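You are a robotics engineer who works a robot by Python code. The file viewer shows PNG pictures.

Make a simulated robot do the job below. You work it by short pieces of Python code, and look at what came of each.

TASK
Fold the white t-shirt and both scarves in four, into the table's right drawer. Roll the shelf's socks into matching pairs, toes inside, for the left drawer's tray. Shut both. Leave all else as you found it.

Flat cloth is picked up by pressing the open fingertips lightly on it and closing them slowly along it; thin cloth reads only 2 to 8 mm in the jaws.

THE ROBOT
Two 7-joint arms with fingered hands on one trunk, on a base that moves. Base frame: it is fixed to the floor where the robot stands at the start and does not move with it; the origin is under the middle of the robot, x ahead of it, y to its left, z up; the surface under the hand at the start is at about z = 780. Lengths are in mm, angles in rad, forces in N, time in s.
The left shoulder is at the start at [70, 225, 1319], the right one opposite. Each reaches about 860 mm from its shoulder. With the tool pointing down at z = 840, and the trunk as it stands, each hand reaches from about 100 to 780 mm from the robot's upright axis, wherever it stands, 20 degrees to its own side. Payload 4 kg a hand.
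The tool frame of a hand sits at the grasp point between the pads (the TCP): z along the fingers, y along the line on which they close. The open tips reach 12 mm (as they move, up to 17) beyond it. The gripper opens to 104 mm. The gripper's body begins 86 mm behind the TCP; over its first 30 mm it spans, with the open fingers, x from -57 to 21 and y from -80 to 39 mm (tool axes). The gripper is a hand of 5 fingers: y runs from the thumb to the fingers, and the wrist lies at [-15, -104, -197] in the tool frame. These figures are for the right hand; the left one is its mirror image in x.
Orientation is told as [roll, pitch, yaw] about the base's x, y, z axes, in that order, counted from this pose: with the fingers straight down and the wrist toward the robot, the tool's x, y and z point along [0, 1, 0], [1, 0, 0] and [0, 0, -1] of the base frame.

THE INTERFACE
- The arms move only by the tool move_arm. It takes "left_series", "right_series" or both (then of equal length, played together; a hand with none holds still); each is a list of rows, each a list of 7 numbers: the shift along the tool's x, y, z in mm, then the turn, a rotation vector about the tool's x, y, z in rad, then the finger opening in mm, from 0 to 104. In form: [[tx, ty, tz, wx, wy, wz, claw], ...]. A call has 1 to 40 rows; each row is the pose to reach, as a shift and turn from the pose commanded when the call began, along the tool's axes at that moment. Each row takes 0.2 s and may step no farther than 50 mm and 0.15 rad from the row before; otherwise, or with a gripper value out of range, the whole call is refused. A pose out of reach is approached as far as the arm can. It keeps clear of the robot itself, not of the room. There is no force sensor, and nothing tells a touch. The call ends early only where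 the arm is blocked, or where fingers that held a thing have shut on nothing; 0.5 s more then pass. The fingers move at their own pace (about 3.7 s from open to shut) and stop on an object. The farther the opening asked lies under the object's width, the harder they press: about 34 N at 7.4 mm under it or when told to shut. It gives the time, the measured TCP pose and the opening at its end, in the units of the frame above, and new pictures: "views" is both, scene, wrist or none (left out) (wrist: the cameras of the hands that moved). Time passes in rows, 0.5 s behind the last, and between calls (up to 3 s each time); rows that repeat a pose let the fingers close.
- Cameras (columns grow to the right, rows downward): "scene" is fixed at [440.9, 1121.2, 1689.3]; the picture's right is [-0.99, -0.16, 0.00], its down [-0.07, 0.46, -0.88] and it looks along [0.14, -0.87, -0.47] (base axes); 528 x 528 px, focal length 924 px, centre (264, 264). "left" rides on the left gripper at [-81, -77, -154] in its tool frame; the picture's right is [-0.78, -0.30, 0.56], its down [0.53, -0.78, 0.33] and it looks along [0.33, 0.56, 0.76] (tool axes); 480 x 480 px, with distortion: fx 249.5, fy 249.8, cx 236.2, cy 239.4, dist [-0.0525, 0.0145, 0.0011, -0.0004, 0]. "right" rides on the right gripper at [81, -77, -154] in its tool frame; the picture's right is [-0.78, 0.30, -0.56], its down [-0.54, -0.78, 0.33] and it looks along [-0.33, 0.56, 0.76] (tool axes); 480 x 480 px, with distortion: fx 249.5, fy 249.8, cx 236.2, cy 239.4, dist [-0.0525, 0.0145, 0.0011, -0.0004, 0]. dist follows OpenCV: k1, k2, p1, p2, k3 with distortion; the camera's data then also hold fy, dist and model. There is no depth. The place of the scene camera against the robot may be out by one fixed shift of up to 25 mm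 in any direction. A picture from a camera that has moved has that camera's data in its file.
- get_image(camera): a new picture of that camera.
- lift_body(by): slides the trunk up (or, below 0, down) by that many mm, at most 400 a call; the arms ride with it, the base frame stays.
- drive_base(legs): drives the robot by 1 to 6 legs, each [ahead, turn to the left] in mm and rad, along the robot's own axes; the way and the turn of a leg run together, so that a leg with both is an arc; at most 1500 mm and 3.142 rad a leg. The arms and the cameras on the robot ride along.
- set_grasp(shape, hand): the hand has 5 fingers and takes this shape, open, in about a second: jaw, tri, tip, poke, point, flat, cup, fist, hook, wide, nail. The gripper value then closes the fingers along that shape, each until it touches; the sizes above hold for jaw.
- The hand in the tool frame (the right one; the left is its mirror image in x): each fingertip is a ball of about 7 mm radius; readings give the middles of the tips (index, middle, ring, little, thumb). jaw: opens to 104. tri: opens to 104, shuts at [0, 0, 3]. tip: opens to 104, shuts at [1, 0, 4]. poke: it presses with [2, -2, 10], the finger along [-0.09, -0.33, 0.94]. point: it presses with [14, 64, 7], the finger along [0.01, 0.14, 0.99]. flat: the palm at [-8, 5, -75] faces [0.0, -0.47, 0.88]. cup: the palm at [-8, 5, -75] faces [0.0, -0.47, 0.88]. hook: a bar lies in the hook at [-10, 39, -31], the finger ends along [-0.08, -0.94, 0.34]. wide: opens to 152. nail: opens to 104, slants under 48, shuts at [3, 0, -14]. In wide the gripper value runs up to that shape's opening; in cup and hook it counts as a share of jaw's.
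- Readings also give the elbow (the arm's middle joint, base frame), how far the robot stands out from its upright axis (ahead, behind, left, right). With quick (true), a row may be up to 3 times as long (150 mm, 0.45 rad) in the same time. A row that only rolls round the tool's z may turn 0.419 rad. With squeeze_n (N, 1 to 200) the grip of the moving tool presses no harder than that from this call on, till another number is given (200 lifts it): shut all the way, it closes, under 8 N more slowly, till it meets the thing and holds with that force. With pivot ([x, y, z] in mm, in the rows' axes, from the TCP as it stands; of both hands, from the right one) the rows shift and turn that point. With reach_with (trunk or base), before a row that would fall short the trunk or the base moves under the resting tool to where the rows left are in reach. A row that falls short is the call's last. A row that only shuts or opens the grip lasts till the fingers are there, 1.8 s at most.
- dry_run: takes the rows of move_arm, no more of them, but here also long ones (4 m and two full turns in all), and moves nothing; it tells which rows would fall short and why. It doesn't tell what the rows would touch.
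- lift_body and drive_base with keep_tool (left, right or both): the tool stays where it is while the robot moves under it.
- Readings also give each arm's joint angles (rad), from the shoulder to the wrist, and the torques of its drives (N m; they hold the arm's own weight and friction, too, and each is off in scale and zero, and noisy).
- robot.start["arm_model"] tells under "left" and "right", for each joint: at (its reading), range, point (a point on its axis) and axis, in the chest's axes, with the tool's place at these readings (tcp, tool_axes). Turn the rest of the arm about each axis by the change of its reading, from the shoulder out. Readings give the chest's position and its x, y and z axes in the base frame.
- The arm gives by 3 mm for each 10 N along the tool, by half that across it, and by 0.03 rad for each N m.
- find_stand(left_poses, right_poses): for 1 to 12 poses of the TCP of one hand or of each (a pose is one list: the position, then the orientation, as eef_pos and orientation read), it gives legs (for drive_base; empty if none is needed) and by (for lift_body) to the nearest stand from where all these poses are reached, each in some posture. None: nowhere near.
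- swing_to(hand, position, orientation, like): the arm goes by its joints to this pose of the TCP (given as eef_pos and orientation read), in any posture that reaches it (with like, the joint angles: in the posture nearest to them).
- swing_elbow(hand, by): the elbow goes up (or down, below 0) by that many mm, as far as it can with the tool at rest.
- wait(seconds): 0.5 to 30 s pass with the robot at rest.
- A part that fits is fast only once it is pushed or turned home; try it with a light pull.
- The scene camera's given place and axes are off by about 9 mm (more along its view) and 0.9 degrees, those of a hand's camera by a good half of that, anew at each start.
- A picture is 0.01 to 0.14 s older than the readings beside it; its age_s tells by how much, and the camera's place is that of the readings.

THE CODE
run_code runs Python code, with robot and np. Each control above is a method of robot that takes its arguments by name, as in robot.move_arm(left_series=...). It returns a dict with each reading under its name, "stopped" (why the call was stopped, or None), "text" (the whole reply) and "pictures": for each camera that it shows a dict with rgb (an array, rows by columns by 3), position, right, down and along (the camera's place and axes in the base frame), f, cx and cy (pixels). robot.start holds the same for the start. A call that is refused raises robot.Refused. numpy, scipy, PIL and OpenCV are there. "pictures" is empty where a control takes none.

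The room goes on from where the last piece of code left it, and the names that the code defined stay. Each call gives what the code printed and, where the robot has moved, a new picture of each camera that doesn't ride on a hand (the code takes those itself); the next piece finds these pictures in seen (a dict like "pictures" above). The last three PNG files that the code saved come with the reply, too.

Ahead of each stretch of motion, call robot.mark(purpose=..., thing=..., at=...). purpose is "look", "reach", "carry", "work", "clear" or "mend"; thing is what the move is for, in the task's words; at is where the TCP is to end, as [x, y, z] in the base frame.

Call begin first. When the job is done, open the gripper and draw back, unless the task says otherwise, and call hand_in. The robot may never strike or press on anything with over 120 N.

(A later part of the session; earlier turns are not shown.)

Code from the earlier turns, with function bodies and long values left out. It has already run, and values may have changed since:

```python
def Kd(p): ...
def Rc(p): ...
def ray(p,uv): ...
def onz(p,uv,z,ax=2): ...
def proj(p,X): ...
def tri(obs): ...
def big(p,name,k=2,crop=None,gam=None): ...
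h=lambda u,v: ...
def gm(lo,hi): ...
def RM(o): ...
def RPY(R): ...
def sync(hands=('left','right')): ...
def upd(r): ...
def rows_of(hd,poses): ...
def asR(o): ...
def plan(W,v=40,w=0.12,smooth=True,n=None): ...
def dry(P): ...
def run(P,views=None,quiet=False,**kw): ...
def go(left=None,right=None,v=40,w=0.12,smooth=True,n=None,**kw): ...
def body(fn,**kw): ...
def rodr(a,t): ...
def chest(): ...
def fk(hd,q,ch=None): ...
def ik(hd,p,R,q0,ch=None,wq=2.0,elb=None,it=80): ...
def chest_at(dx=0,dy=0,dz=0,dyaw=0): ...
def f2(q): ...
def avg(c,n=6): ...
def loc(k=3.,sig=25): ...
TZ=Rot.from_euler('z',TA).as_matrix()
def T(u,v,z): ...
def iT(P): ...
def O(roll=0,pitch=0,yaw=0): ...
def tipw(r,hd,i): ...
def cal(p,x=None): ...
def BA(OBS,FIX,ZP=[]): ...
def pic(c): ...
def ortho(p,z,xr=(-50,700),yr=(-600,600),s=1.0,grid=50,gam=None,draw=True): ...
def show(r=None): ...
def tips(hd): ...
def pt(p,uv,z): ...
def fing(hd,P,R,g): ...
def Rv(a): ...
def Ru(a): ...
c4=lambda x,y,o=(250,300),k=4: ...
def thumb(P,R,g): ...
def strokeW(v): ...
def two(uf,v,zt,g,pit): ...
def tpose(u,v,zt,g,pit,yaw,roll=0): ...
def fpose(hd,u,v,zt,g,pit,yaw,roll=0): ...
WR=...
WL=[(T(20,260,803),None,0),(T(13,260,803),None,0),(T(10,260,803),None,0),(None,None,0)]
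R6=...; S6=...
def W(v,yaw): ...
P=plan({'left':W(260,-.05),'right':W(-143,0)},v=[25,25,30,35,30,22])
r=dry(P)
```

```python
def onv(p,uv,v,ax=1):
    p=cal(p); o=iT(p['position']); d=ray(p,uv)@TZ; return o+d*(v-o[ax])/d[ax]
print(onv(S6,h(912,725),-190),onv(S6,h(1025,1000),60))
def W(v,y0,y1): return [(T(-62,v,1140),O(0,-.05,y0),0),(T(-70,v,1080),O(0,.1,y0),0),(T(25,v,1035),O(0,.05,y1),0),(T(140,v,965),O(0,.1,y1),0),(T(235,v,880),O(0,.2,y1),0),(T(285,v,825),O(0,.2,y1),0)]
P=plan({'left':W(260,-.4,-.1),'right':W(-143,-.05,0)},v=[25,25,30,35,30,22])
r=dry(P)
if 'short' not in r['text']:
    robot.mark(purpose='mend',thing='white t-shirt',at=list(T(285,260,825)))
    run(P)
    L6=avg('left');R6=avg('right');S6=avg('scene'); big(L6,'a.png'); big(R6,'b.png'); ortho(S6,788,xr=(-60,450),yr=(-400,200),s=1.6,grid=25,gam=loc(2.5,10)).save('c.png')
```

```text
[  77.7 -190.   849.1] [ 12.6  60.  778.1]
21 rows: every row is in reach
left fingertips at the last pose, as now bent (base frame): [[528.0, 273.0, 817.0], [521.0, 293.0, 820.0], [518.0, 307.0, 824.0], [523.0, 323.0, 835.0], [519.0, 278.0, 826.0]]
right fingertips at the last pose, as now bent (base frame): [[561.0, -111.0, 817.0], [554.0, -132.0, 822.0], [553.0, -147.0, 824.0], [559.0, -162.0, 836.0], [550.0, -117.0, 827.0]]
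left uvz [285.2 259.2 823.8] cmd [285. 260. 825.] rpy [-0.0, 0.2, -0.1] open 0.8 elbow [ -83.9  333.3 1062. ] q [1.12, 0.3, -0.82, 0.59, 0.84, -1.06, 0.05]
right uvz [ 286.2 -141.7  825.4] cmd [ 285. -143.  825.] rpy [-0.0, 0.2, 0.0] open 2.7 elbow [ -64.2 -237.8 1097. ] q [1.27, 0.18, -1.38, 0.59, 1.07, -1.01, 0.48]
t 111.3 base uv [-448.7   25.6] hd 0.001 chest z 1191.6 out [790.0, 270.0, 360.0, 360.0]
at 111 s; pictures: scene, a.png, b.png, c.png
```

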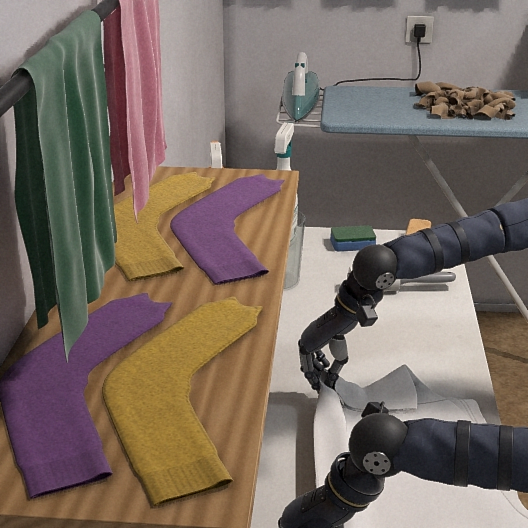

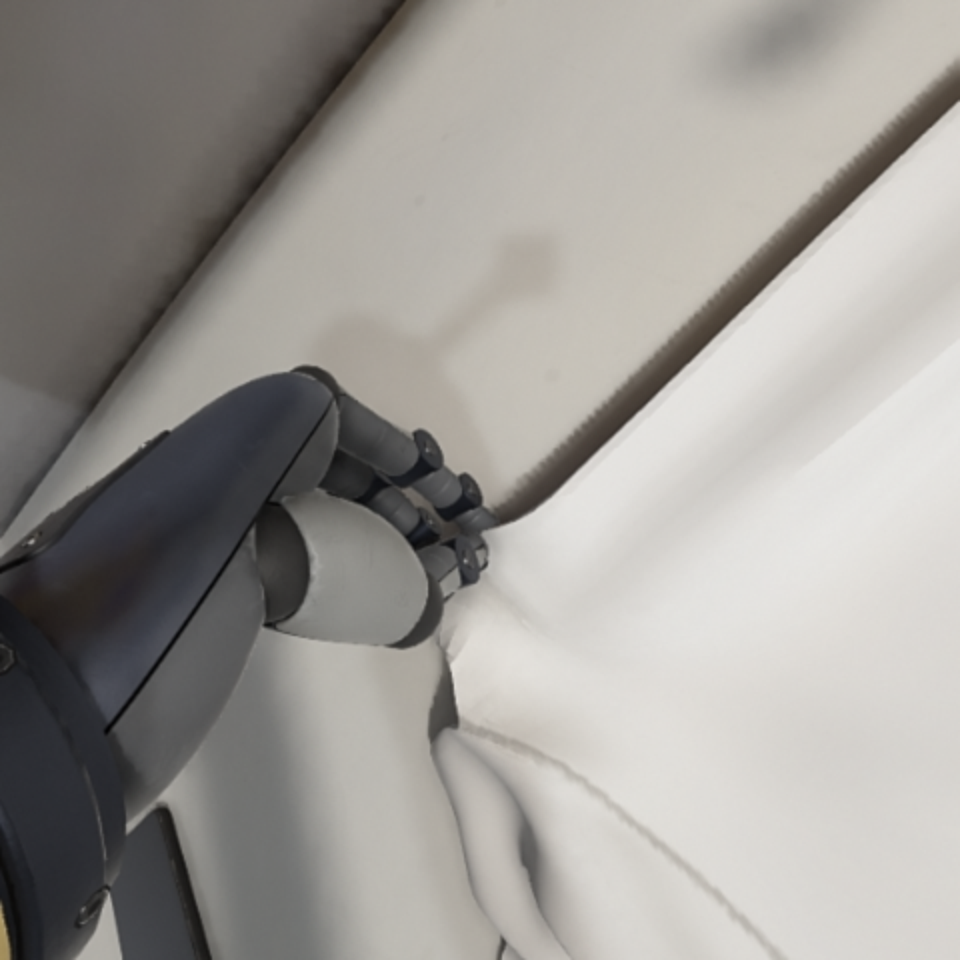

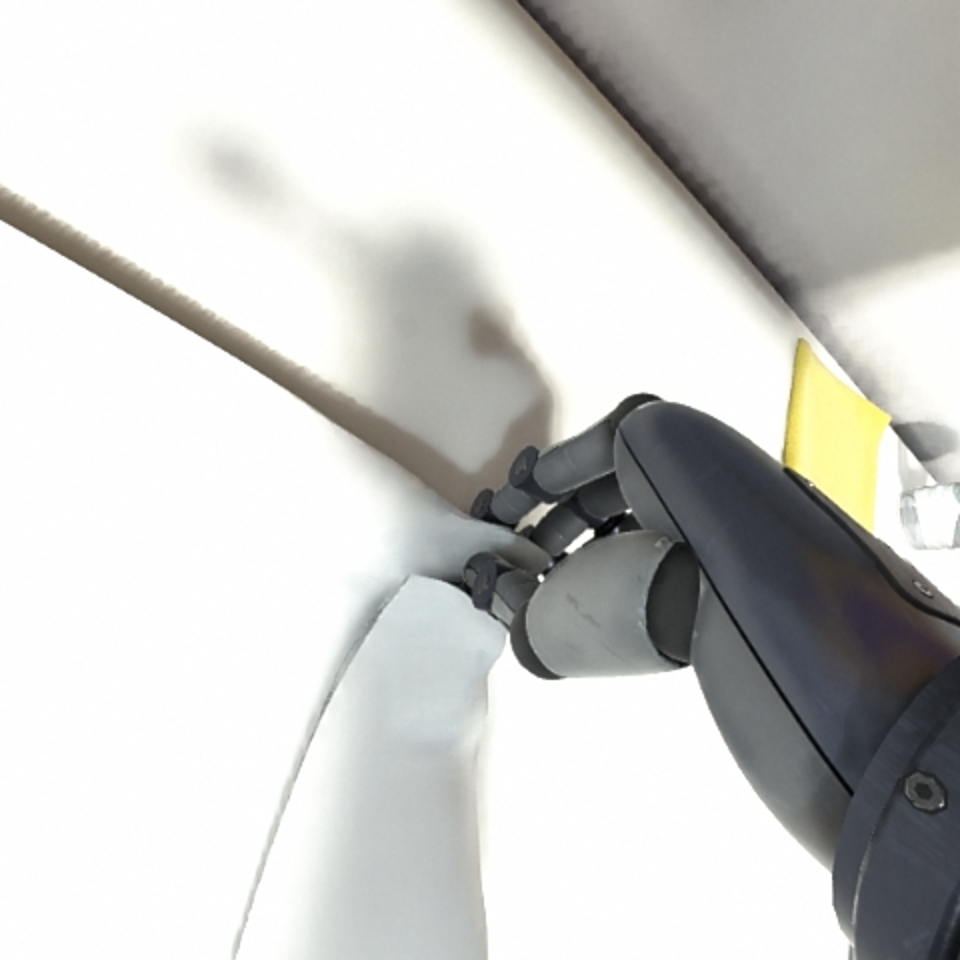

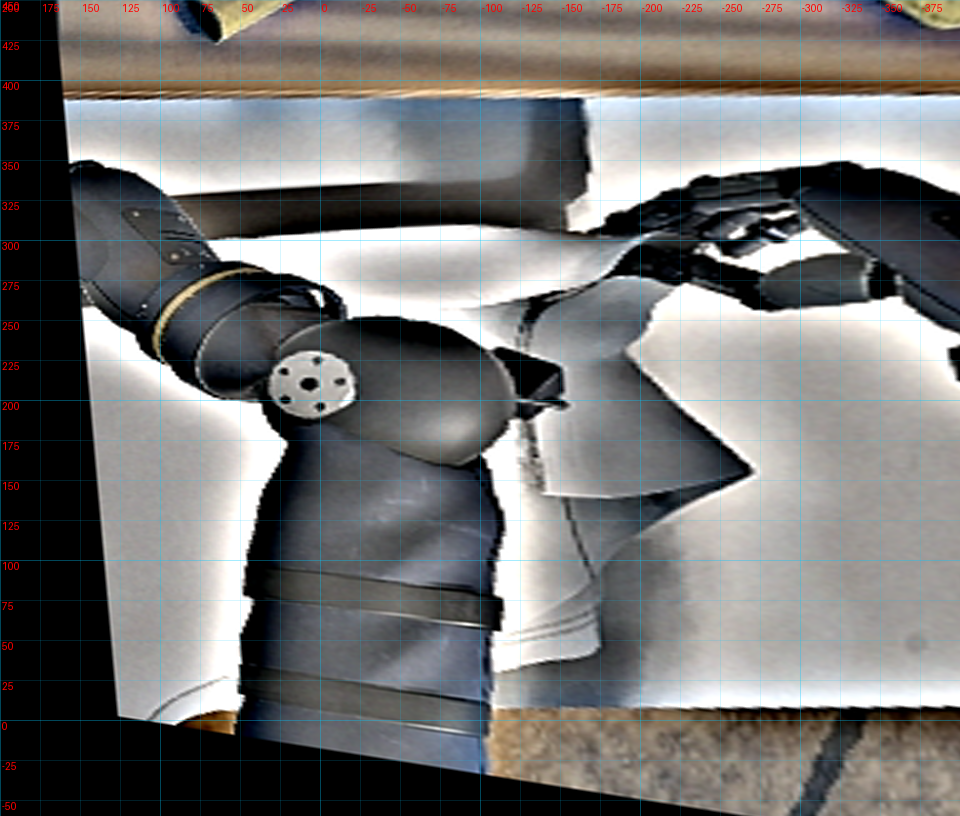

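```python
P=plan({'left':[(T(300,260,803),O(0,.1,-.1),0),(T(312,260,806),O(0,.05,-.1),30),(T(312,260,850),O(0,0,-.1),45),(T(200,270,940),O(0,-.05,-.7),60)],
'right':[(T(300,-143,803),O(0,.1,0),0),(T(312,-143,806),O(0,.05,0),30),(T(312,-143,850),O(0,0,0),45),(T(150,-140,940),O(0,-.05,.7),60)]},v=35,n=[2,6,2,4],smooth=False)
r=dry(P)
if 'short' not in r['text']:
    robot.mark(purpose='clear',thing='white t-shirt',at=list(T(200,270,940)))
    run(P)
    L6=avg('left');R6=avg('right');S6=avg('scene'); big(L6,'a.png',gam=loc(2,15)); big(R6,'b.png'); ortho(S6,788,xr=(-60,450),yr=(-400,200),s=1.6,grid=25,gam=loc(2.5,10)).save('c.png')
```

```text
16 rows: every row is in reach
left fingertips at the last pose, as now bent (base frame): [[438.0, 270.0, 934.0], [443.0, 291.0, 937.0], [448.0, 305.0, 939.0], [458.0, 317.0, 951.0], [433.0, 281.0, 942.0]]
right fingertips at the last pose, as now bent (base frame): [[418.0, -110.0, 936.0], [426.0, -132.0, 939.0], [435.0, -144.0, 940.0], [446.0, -154.0, 953.0], [413.0, -123.0, 943.0]]
left uvz [200.9 270.1 939.3] cmd [200. 270. 940.] rpy [0.0, -0.05, -0.7] open 60.4 elbow [-167.  467. 1052.] q [0.93, 0.75, -0.7, 1.37, 1.29, -1.16, -0.37]
right uvz [ 151.  -139.2  940.8] cmd [ 150. -140.  940.] rpy [-0.0, -0.05, 0.7] open 59.5 elbow [-143.5 -422.3 1129. ] q [1.31, 0.8, -1.37, 1.69, 1.25, -0.93, 0.2]
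t 115.0 base uv [-448.7   25.6] hd 0.001 chest z 1190.9 out [720.0, 270.0, 500.0, 550.0]
at 115 s; pictures: scene, a.png, b.png, c.png
```

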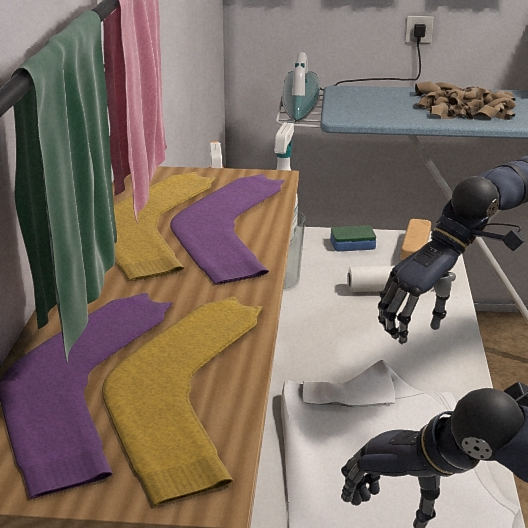

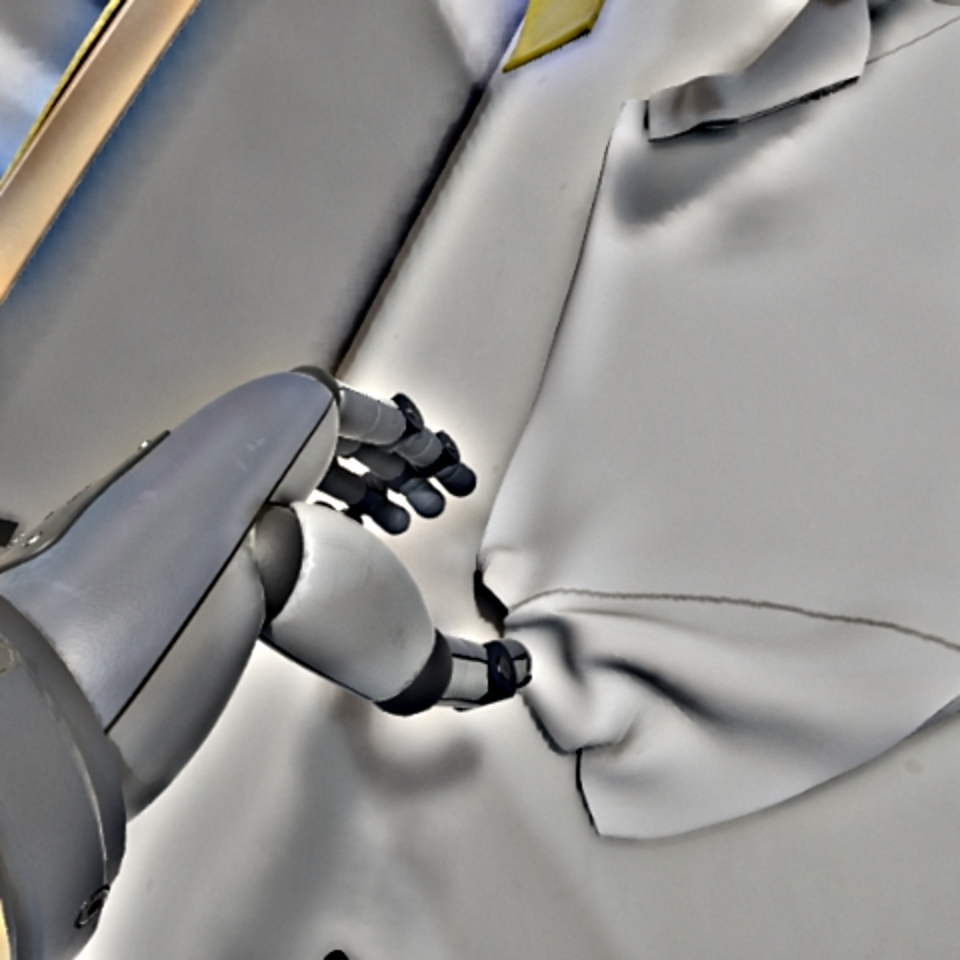

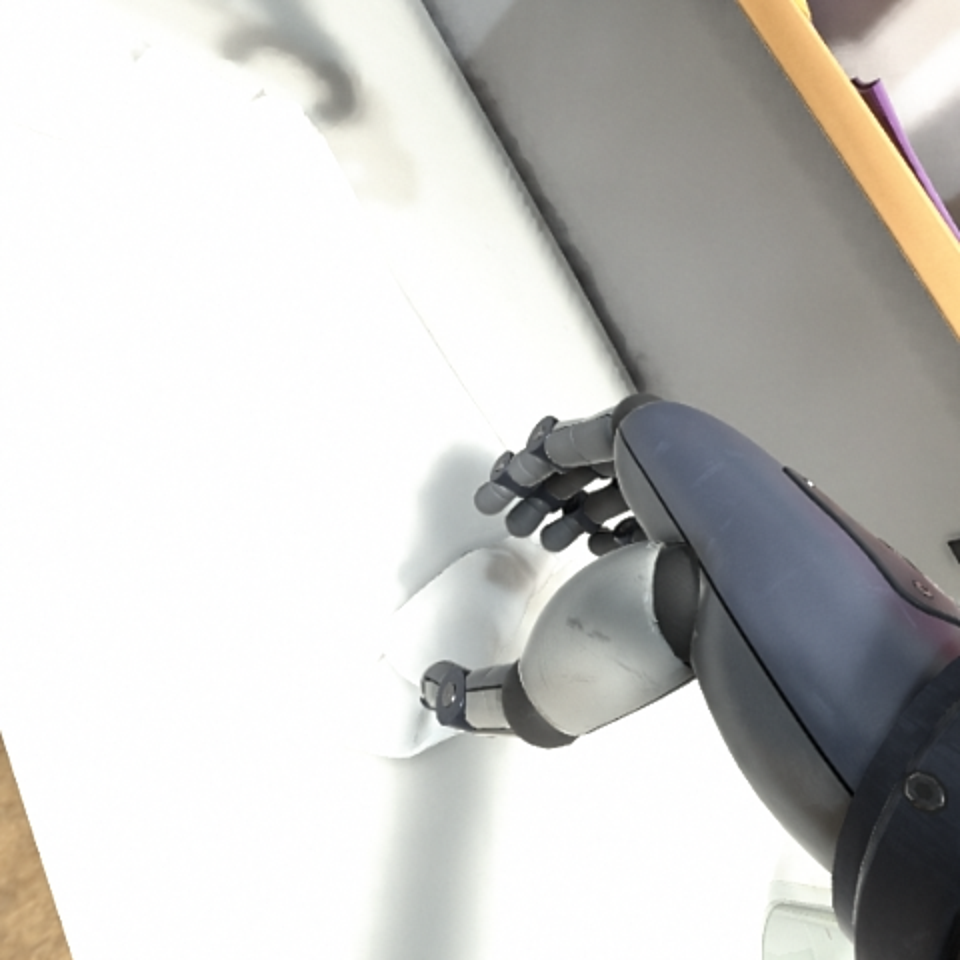

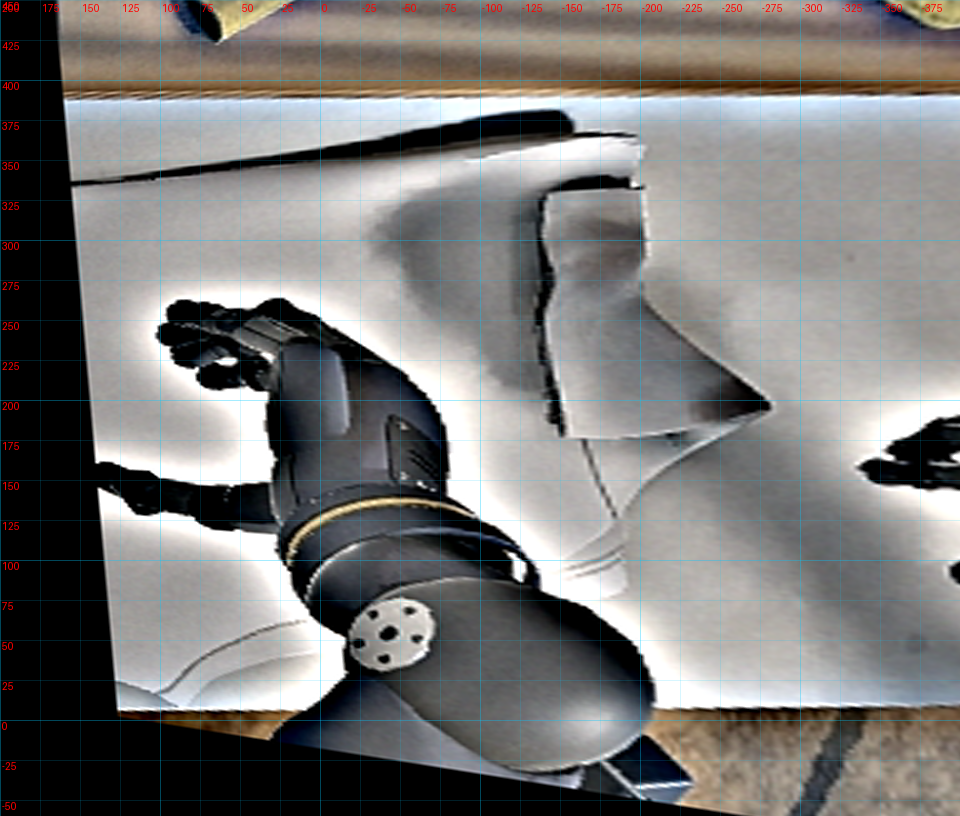

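```python
ortho(L6,787,xr=(0,450),yr=(-300,500),s=1.4,grid=25,gam=loc(2.5,12)).save('a.png')
P=plan({'left':[(T(300,120,900),O(0,0,-1.4),100)],'right':[(T(20,0,850),O(0,-.4,.1),50)]},v=35)
r=dry(P)
if 'short' not in r['text']:
    robot.mark(purpose='reach',thing='white t-shirt',at=list(T(20,0,850)))
    run(P)
    L7=avg('left');R7=avg('right');S7=avg('scene'); big(R7,'b.png',gam=loc(3,15)); big(L7,'c.png',gam=loc(2,15))
```

```text
7 rows: left hand would fall short: row 6, 7 (row 6: joint 4 at its end (1 is at the shoulder); short by 16.0 mm and 0.052 rad; no clear posture reaches the last pose from here; it does with the base 100.0 mm ahead and 0.0 to the left; it does with the tool turned by [0.122, -0.506, 0.0] rad about the base axes; with reach_with the robot looks for a place from which the rows are in reach)
left fingertips at the last pose, as now bent (base frame): [[545.0, 105.0, 896.0], [561.0, 109.0, 896.0], [578.0, 113.0, 900.0], [593.0, 114.0, 911.0], [532.0, 179.0, 896.0]]
right fingertips at the last pose, as now bent (base frame): [[306.0, 15.0, 861.0], [308.0, -2.0, 861.0], [310.0, -19.0, 865.0], [310.0, -34.0, 877.0], [238.0, -4.0, 833.0]]
at 115 s; pictures: scene, a.png
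```

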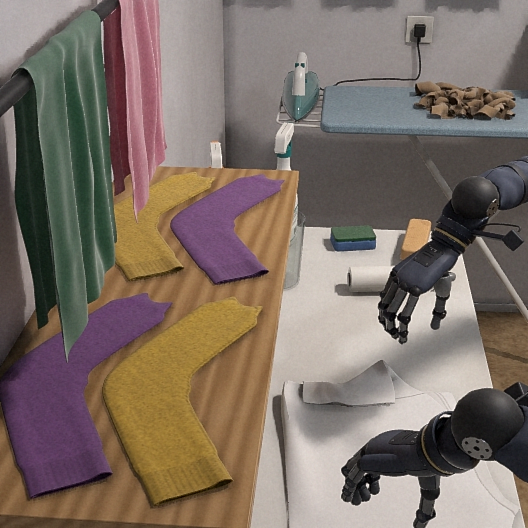

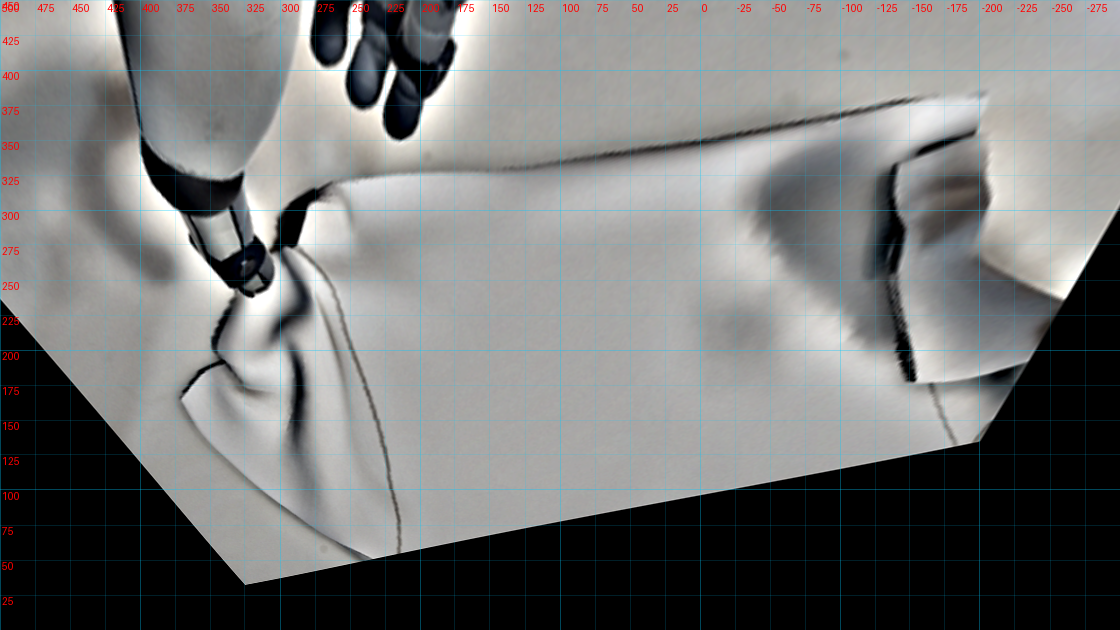

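```python
robot.mark(purpose='reach',thing='white t-shirt',at=list(T(30,0,860)))
r=body('drive_base',legs=[[72,0]])
P=plan({'left':[(T(270,140,900),O(0,0,-1.4),100)],'right':[(T(25,-5,850),O(0,-.4,.12),50)]},v=35)
r=dry(P)
if 'short' not in r['text']:
    run(P)
    L7=avg('left');R7=avg('right');S7=avg('scene'); big(R7,'b.png',gam=loc(3,15)); big(L7,'c.png',gam=loc(2,15))
```

```text
left uvz [273.9 268.2 939. ] cmd [273.9 268.2 939. ] rpy [-0.0, -0.05, -0.7] open 60.4 elbow [ -94.9  465.6 1052. ] q [0.93, 0.75, -0.71, 1.37, 1.29, -1.16, -0.37]
right uvz [ 224.2 -140.3  939.5] cmd [ 224.2 -140.3  939.5] rpy [0.0, -0.05, 0.7] open 59.7 elbow [ -71.3 -422.8 1128. ] q [1.31, 0.8, -1.37, 1.68, 1.25, -0.93, 0.19]
t 116.6 base uv [-376.8   27. ] hd -0.004 chest z 1190.8 out [720.0, 270.0, 500.0, 550.0]
8 rows: every row is in reach
left fingertips at the last pose, as now bent (base frame): [[512.0, 123.0, 898.0], [528.0, 127.0, 898.0], [545.0, 132.0, 902.0], [560.0, 132.0, 914.0], [499.0, 197.0, 899.0]]
right fingertips at the last pose, as now bent (base frame): [[309.0, 10.0, 862.0], [312.0, -6.0, 862.0], [314.0, -23.0, 865.0], [314.0, -39.0, 877.0], [242.0, -9.0, 833.0]]
left uvz [269.5 140.4 901.7] cmd [270. 140. 900.] rpy [0.01, -0.0, -1.4] open 98.0 elbow [ -27.2  367.1 1053. ] q [1.07, 0.41, -0.81, 1.01, 1.47, -1.38, -1.04]
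right uvz [ 24.3  -4.9 851.2] cmd [ 25.  -5. 850.] rpy [0.0, -0.4, 0.12] open 49.4 elbow [-119.1 -325.9  948. ] q [0.67, 0.45, -1.55, 2.25, -0.36, -1.68, 1.39]
t 119.2 base uv [-377.1   27. ] hd -0.004 chest z 1190.1 out [710.0, 270.0, 400.0, 430.0]
at 119 s; pictures: scene, b.png, c.png
```

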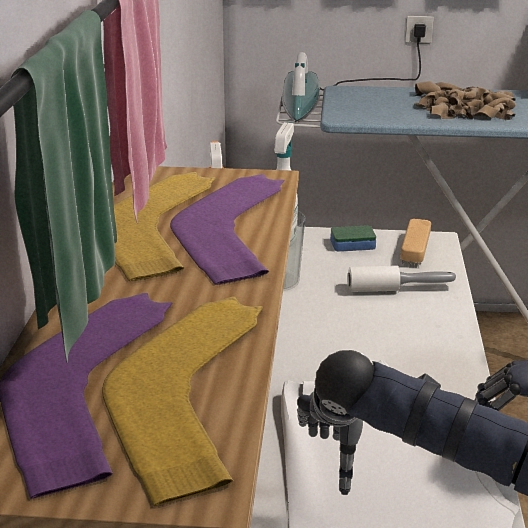

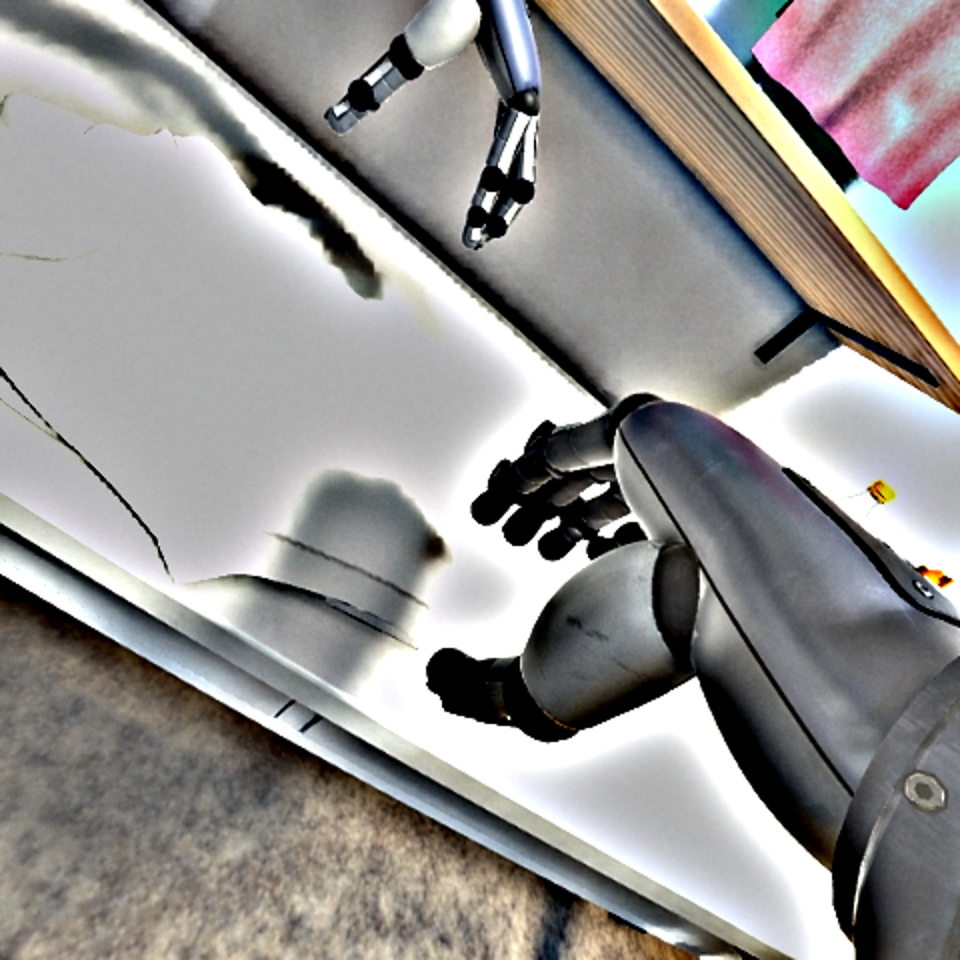

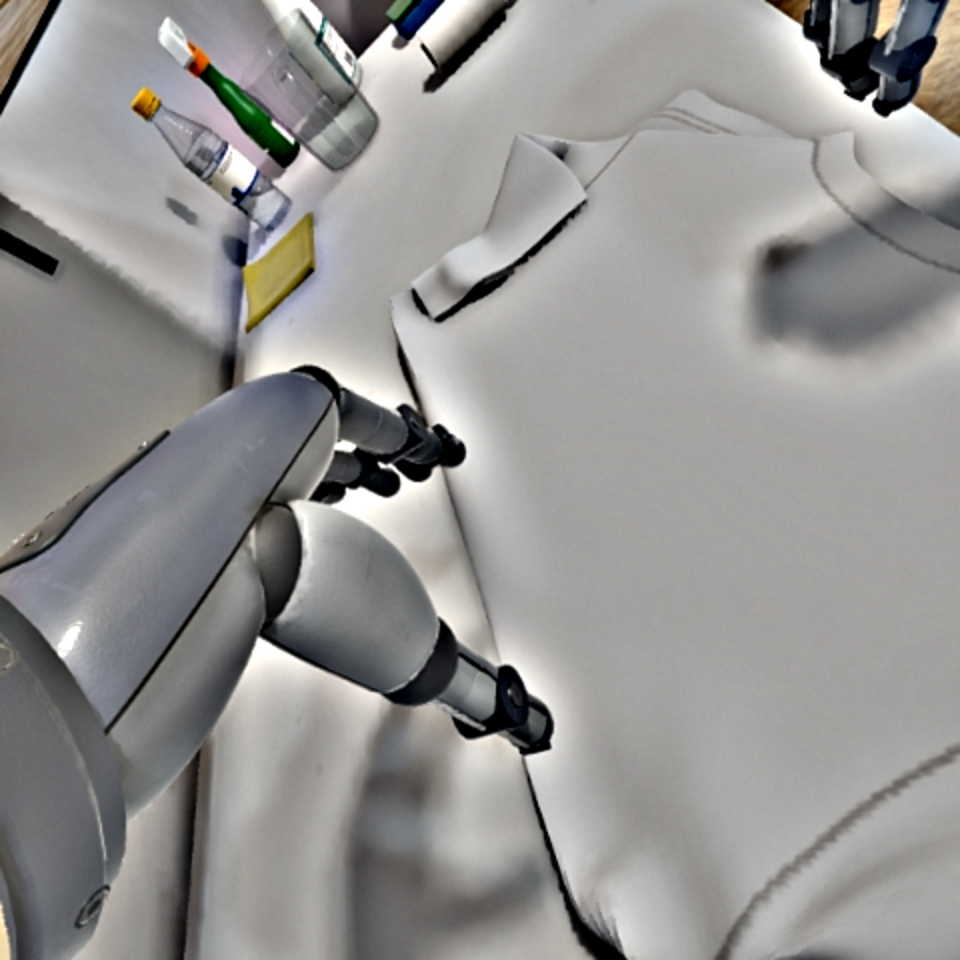

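```python
ortho(L7,787,xr=(-30,420),yr=(-330,400),s=1.6,grid=25,gam=loc(3,12)).save('a.png')
ortho(R7,787,xr=(-30,220),yr=(-200,400),s=2,grid=25,gam=loc(4,12)).save('b.png')
ortho(S7,786,xr=(-30,420),yr=(-330,200),s=1.6,grid=25,gam=loc(3,10)).save('c.png')
```

```text
at 119 s; pictures: a.png, b.png, c.png
```

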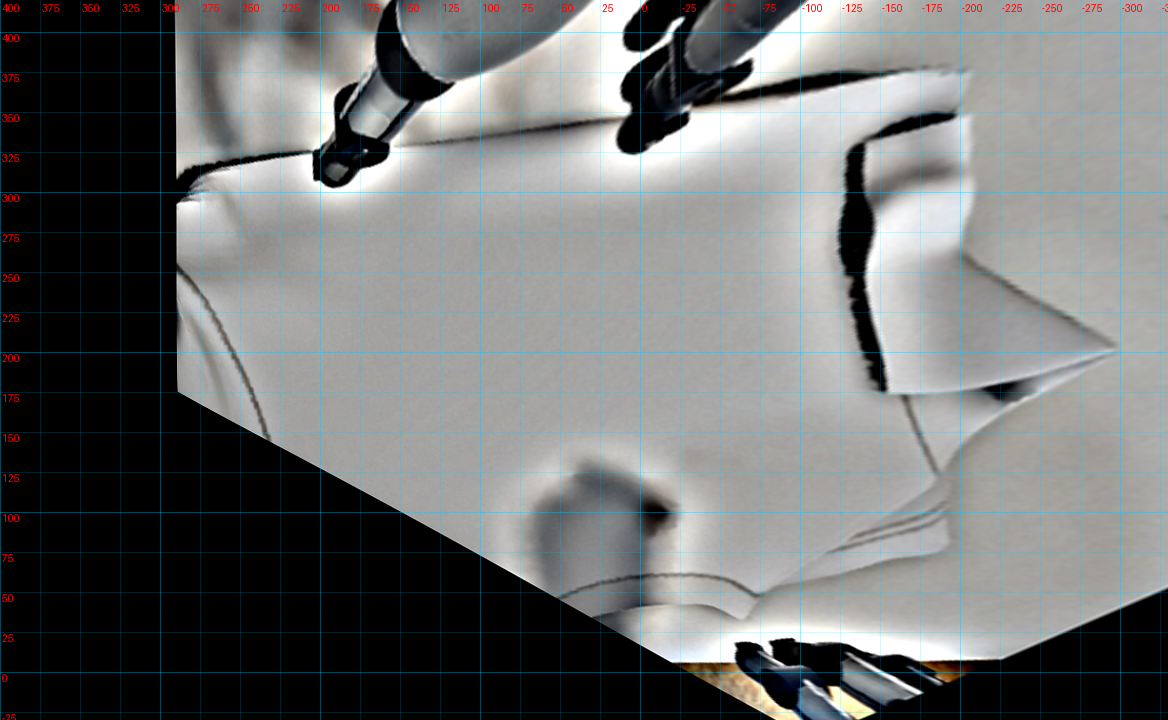

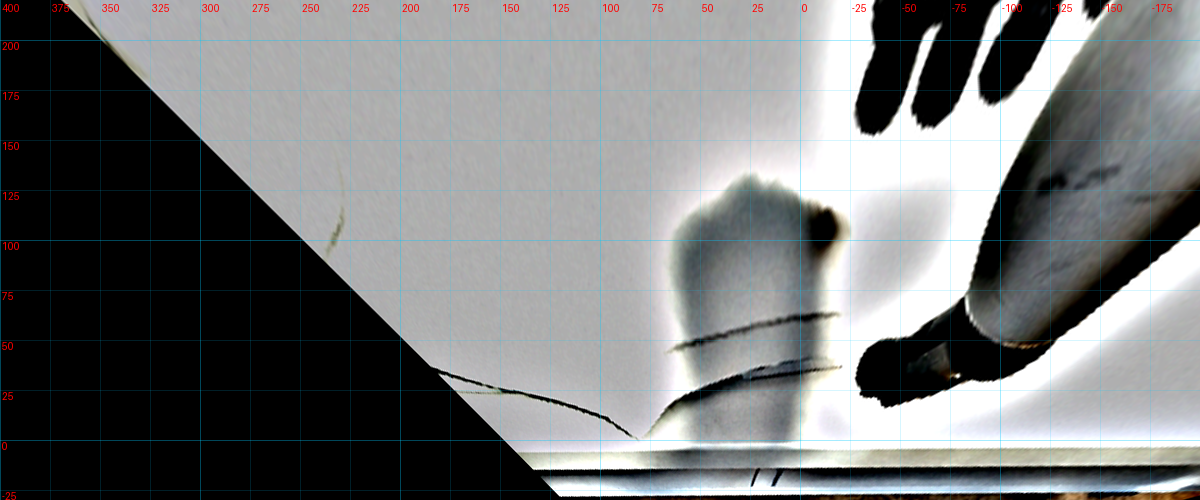

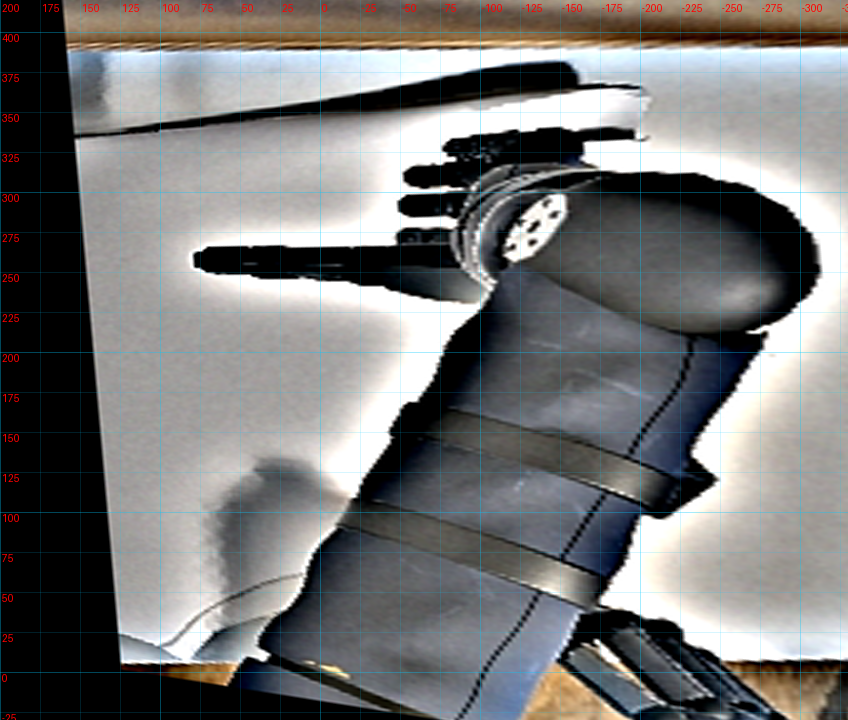

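```python
ya=.1
WR=[fpose('right',68,25,815,100,-.8,ya),fpose('right',68,25,795,100,-.8,ya),fpose('right',68,25,783.5,100,-.8,ya),fpose('right',24,21,783.5,40,-.85,ya),fpose('right',1,19,783.5,8,-.9,ya),fpose('right',0,19,783.5,0,-.9,ya),fpose('right',0,19,783.5,0,-.9,ya)]
P=plan({'right':WR},n=[9,1,3,12,7,2,2],smooth=False)
r=dry(P)
if 'short' not in r['text']:
    robot.mark(purpose='reach',thing='white t-shirt',at=list(P['right'][-1][0]))
    run(P); print(tips('right'))
    L7=avg('left');R7=avg('right'); big(R7,'b.png',4,crop=(100,200,320,380)); ortho(L7,787,xr=(-30,420),yr=(-330,400),s=1.6,grid=25,gam=loc(3,12)).save('a.png')
```

```text
36 rows: every row is in reach
right fingertips at the last pose, as now bent (base frame): [[263.0, 31.0, 811.0], [265.0, 14.0, 811.0], [265.0, -3.0, 813.0], [261.0, -20.0, 823.0], [223.0, 17.0, 761.0]]
left uvz [269.1 140.6 901.6] cmd [270. 140. 900.] rpy [0.01, -0.0, -1.4] open 98.0 elbow [ -27.2  367.1 1053. ] q [1.07, 0.41, -0.81, 1.01, 1.47, -1.38, -1.04]
right uvz [ -8.3  21.  788.5] cmd [ -7.7  20.7 787.5] rpy [-0.0, -0.9, 0.1] open 0.0 elbow [-173.9 -294.6  902. ] q [0.46, 0.35, -1.84, 1.83, -1.17, -1.66, 1.73]
t 126.9 base uv [-377.1   27. ] hd -0.004 chest z 1190.7 out [710.0, 270.0, 400.0, 400.0]
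[[ -3.6  31.  790.1]
 [ -2.4  10.5 789.1]
 [ -2.6  -6.9 791.6]
 [ -9.1 -22.7 800.9]
 [ -8.2  21.2 789.9]]
at 127 s; pictures: scene, b.png, a.png
```

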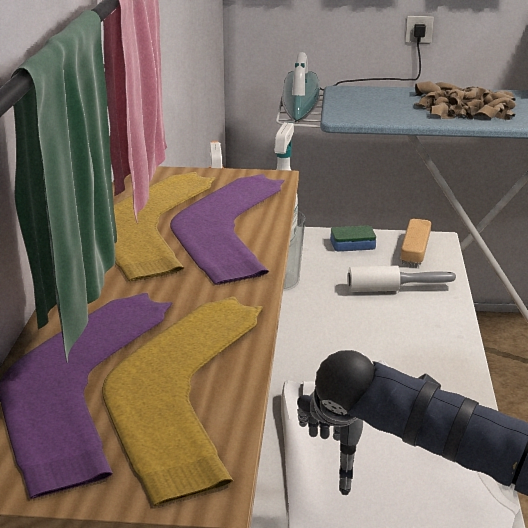

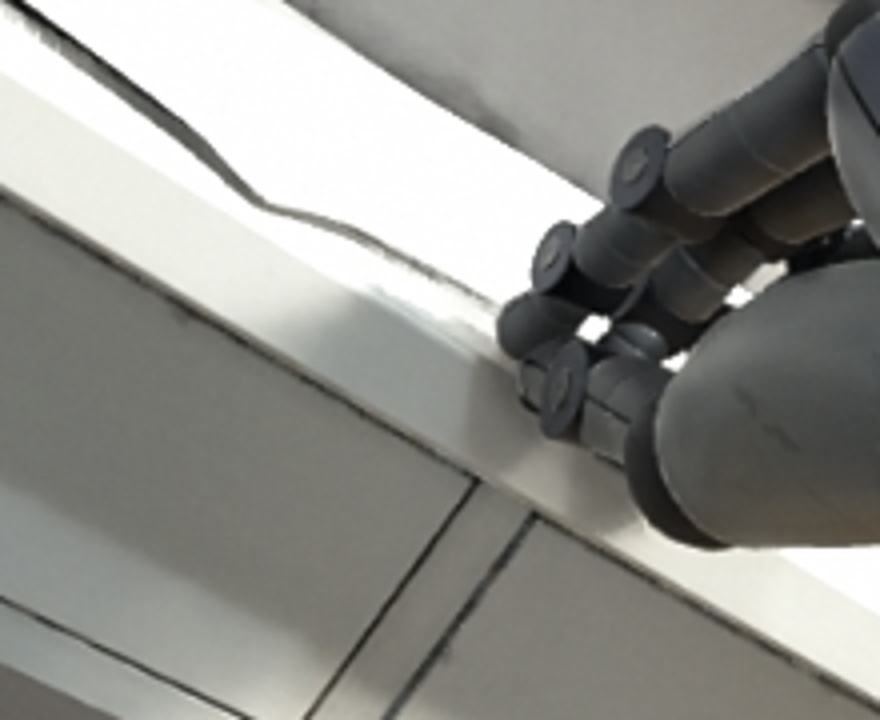

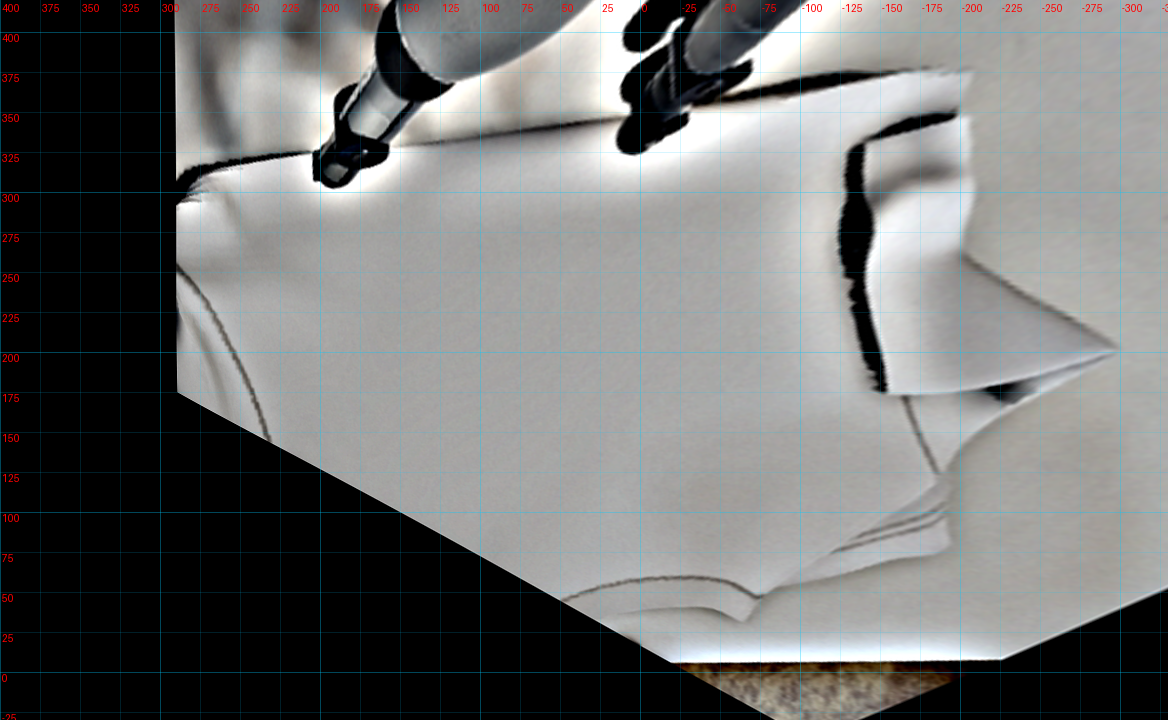

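```python
WR=[fpose('right',-4,20,800,20,-.85,ya),fpose('right',30,23,810,75,-.8,ya),fpose('right',68,25,805,100,-.8,ya),fpose('right',68,25,795,100,-.8,ya),fpose('right',68,25,779.5,100,-.8,ya),fpose('right',24,21,779.5,40,-.85,ya)]
P=plan({'right':WR},n=[4,10,5,1,3,12],smooth=False)
robot.mark(purpose='mend',thing='white t-shirt',at=list(P['right'][-1][0]))
run(P); print(tips('right'))
L7=avg('left');R7=avg('right'); big(R7,'b.png',4,crop=(100,200,320,380)); ortho(L7,787,xr=(-30,420),yr=(-330,400),s=1.6,grid=25,gam=loc(3,12)).save('a.png')
```

```text
left uvz [269.1 140.6 901.7] cmd [270. 140. 900.] rpy [0.01, -0.0, -1.4] open 98.0 elbow [ -27.2  367.1 1054. ] q [1.07, 0.41, -0.81, 1.01, 1.47, -1.38, -1.04]
right uvz [  2.8  21.3 769.7] cmd [  3.   21.4 768.9] rpy [-0.0, -0.85, 0.1] open 58.7 elbow [-173.8 -293.7  902. ] q [0.45, 0.35, -1.81, 1.79, -1.11, -1.61, 1.76]
t 134.4 base uv [-377.1   27. ] hd -0.004 chest z 1191.2 out [710.0, 270.0, 400.0, 400.0]
[[ 40.8  31.3 808.3]
 [ 27.3  12.4 789.7]
 [ 24.3  -4.8 790. ]
 [ 17.5 -20.4 800.3]
 [-14.6  20.1 746.8]]
at 135 s; pictures: scene, b.png, a.png
```

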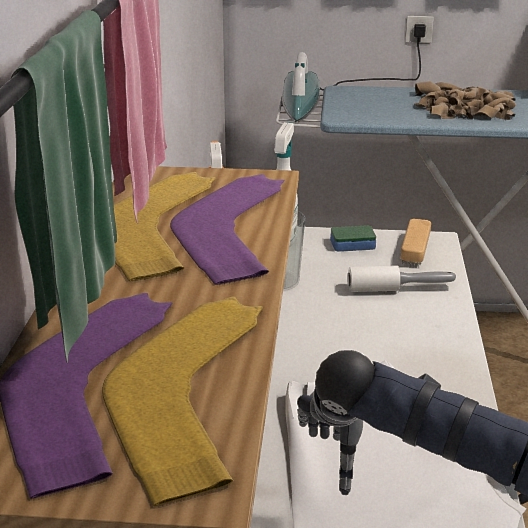

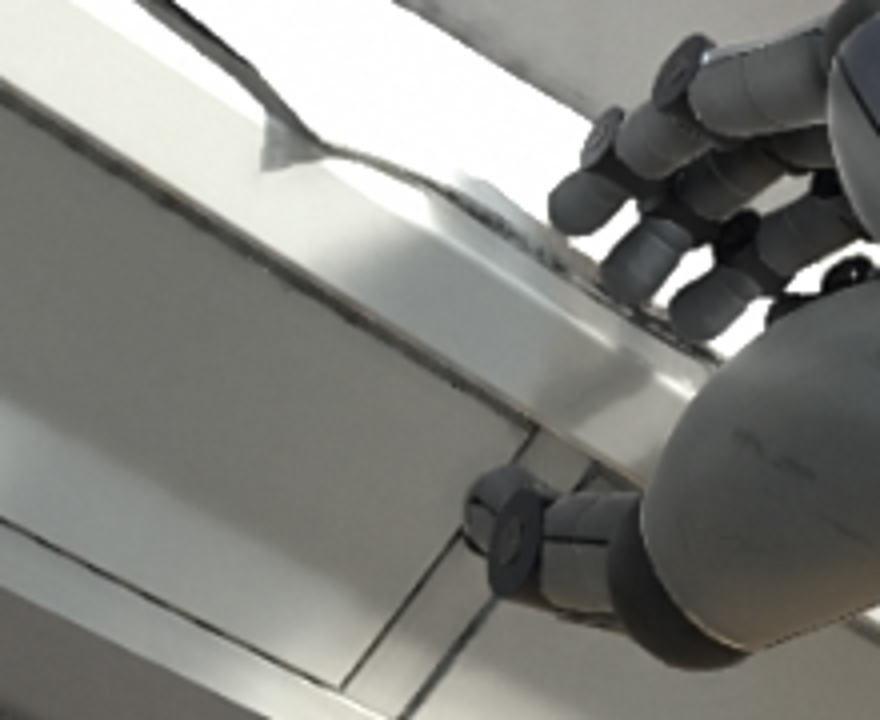

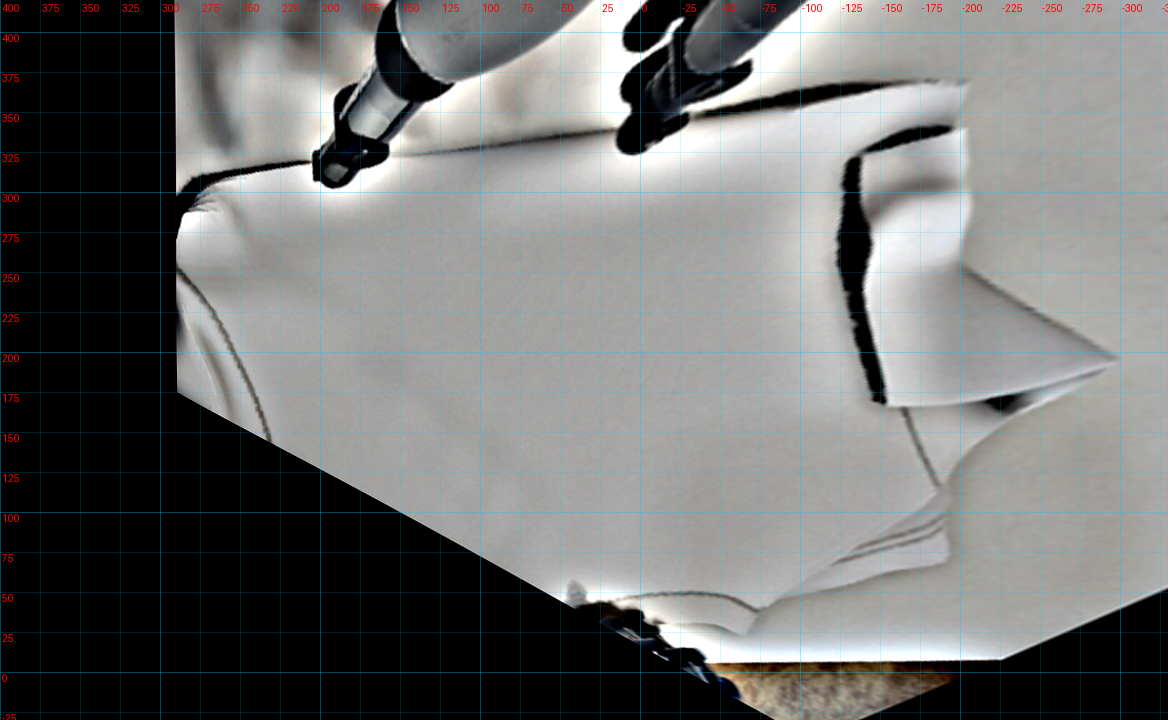

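```python
WR=[fpose('right',26,21,806,58,-.85,ya),fpose('right',45,23,830,45,-.45,ya),fpose('right',60,25,805,45,.03,ya),fpose('right',60,25,793,45,.03,ya),fpose('right',60,25,780,45,.03,ya),fpose('right',10,21,780,45,.03,ya)]
P=plan({'right':WR},n=[1,3,3,1,2,5],smooth=False)
robot.mark(purpose='mend',thing='white t-shirt',at=list(P['right'][-1][0]))
run(P); print(tips('right'))
L7=avg('left');R7=avg('right'); big(R7,'b.png',4,crop=(100,200,320,380)); ortho(L7,787,xr=(-30,420),yr=(-330,400),s=1.6,grid=25,gam=loc(3,12)).save('a.png')
```

```text
left uvz [269.  140.5 901.7] cmd [270. 140. 900.] rpy [0.01, -0.0, -1.4] open 98.0 elbow [ -27.2  367.1 1054. ] q [1.07, 0.41, -0.81, 1.01, 1.47, -1.38, -1.04]
right uvz [-18.7  21.  795.7] cmd [-19.5  20.6 791.9] rpy [0.0, 0.02, 0.1] open 45.0 elbow [-133.  -284.7  922. ] q [0.57, 0.32, -1.39, 2.12, 0.01, -1.75, 1.3]
t 139.0 base uv [-377.   27.] hd -0.004 chest z 1190.9 out [710.0, 270.0, 400.0, 400.0]
[[ 10.3  29.9 790.5]
 [ 12.   12.9 790.9]
 [ 13.8  -3.  795.2]
 [ 16.9 -18.1 806.8]
 [-49.5  18.7 793.4]]
at 140 s; pictures: scene, b.png, a.png
```

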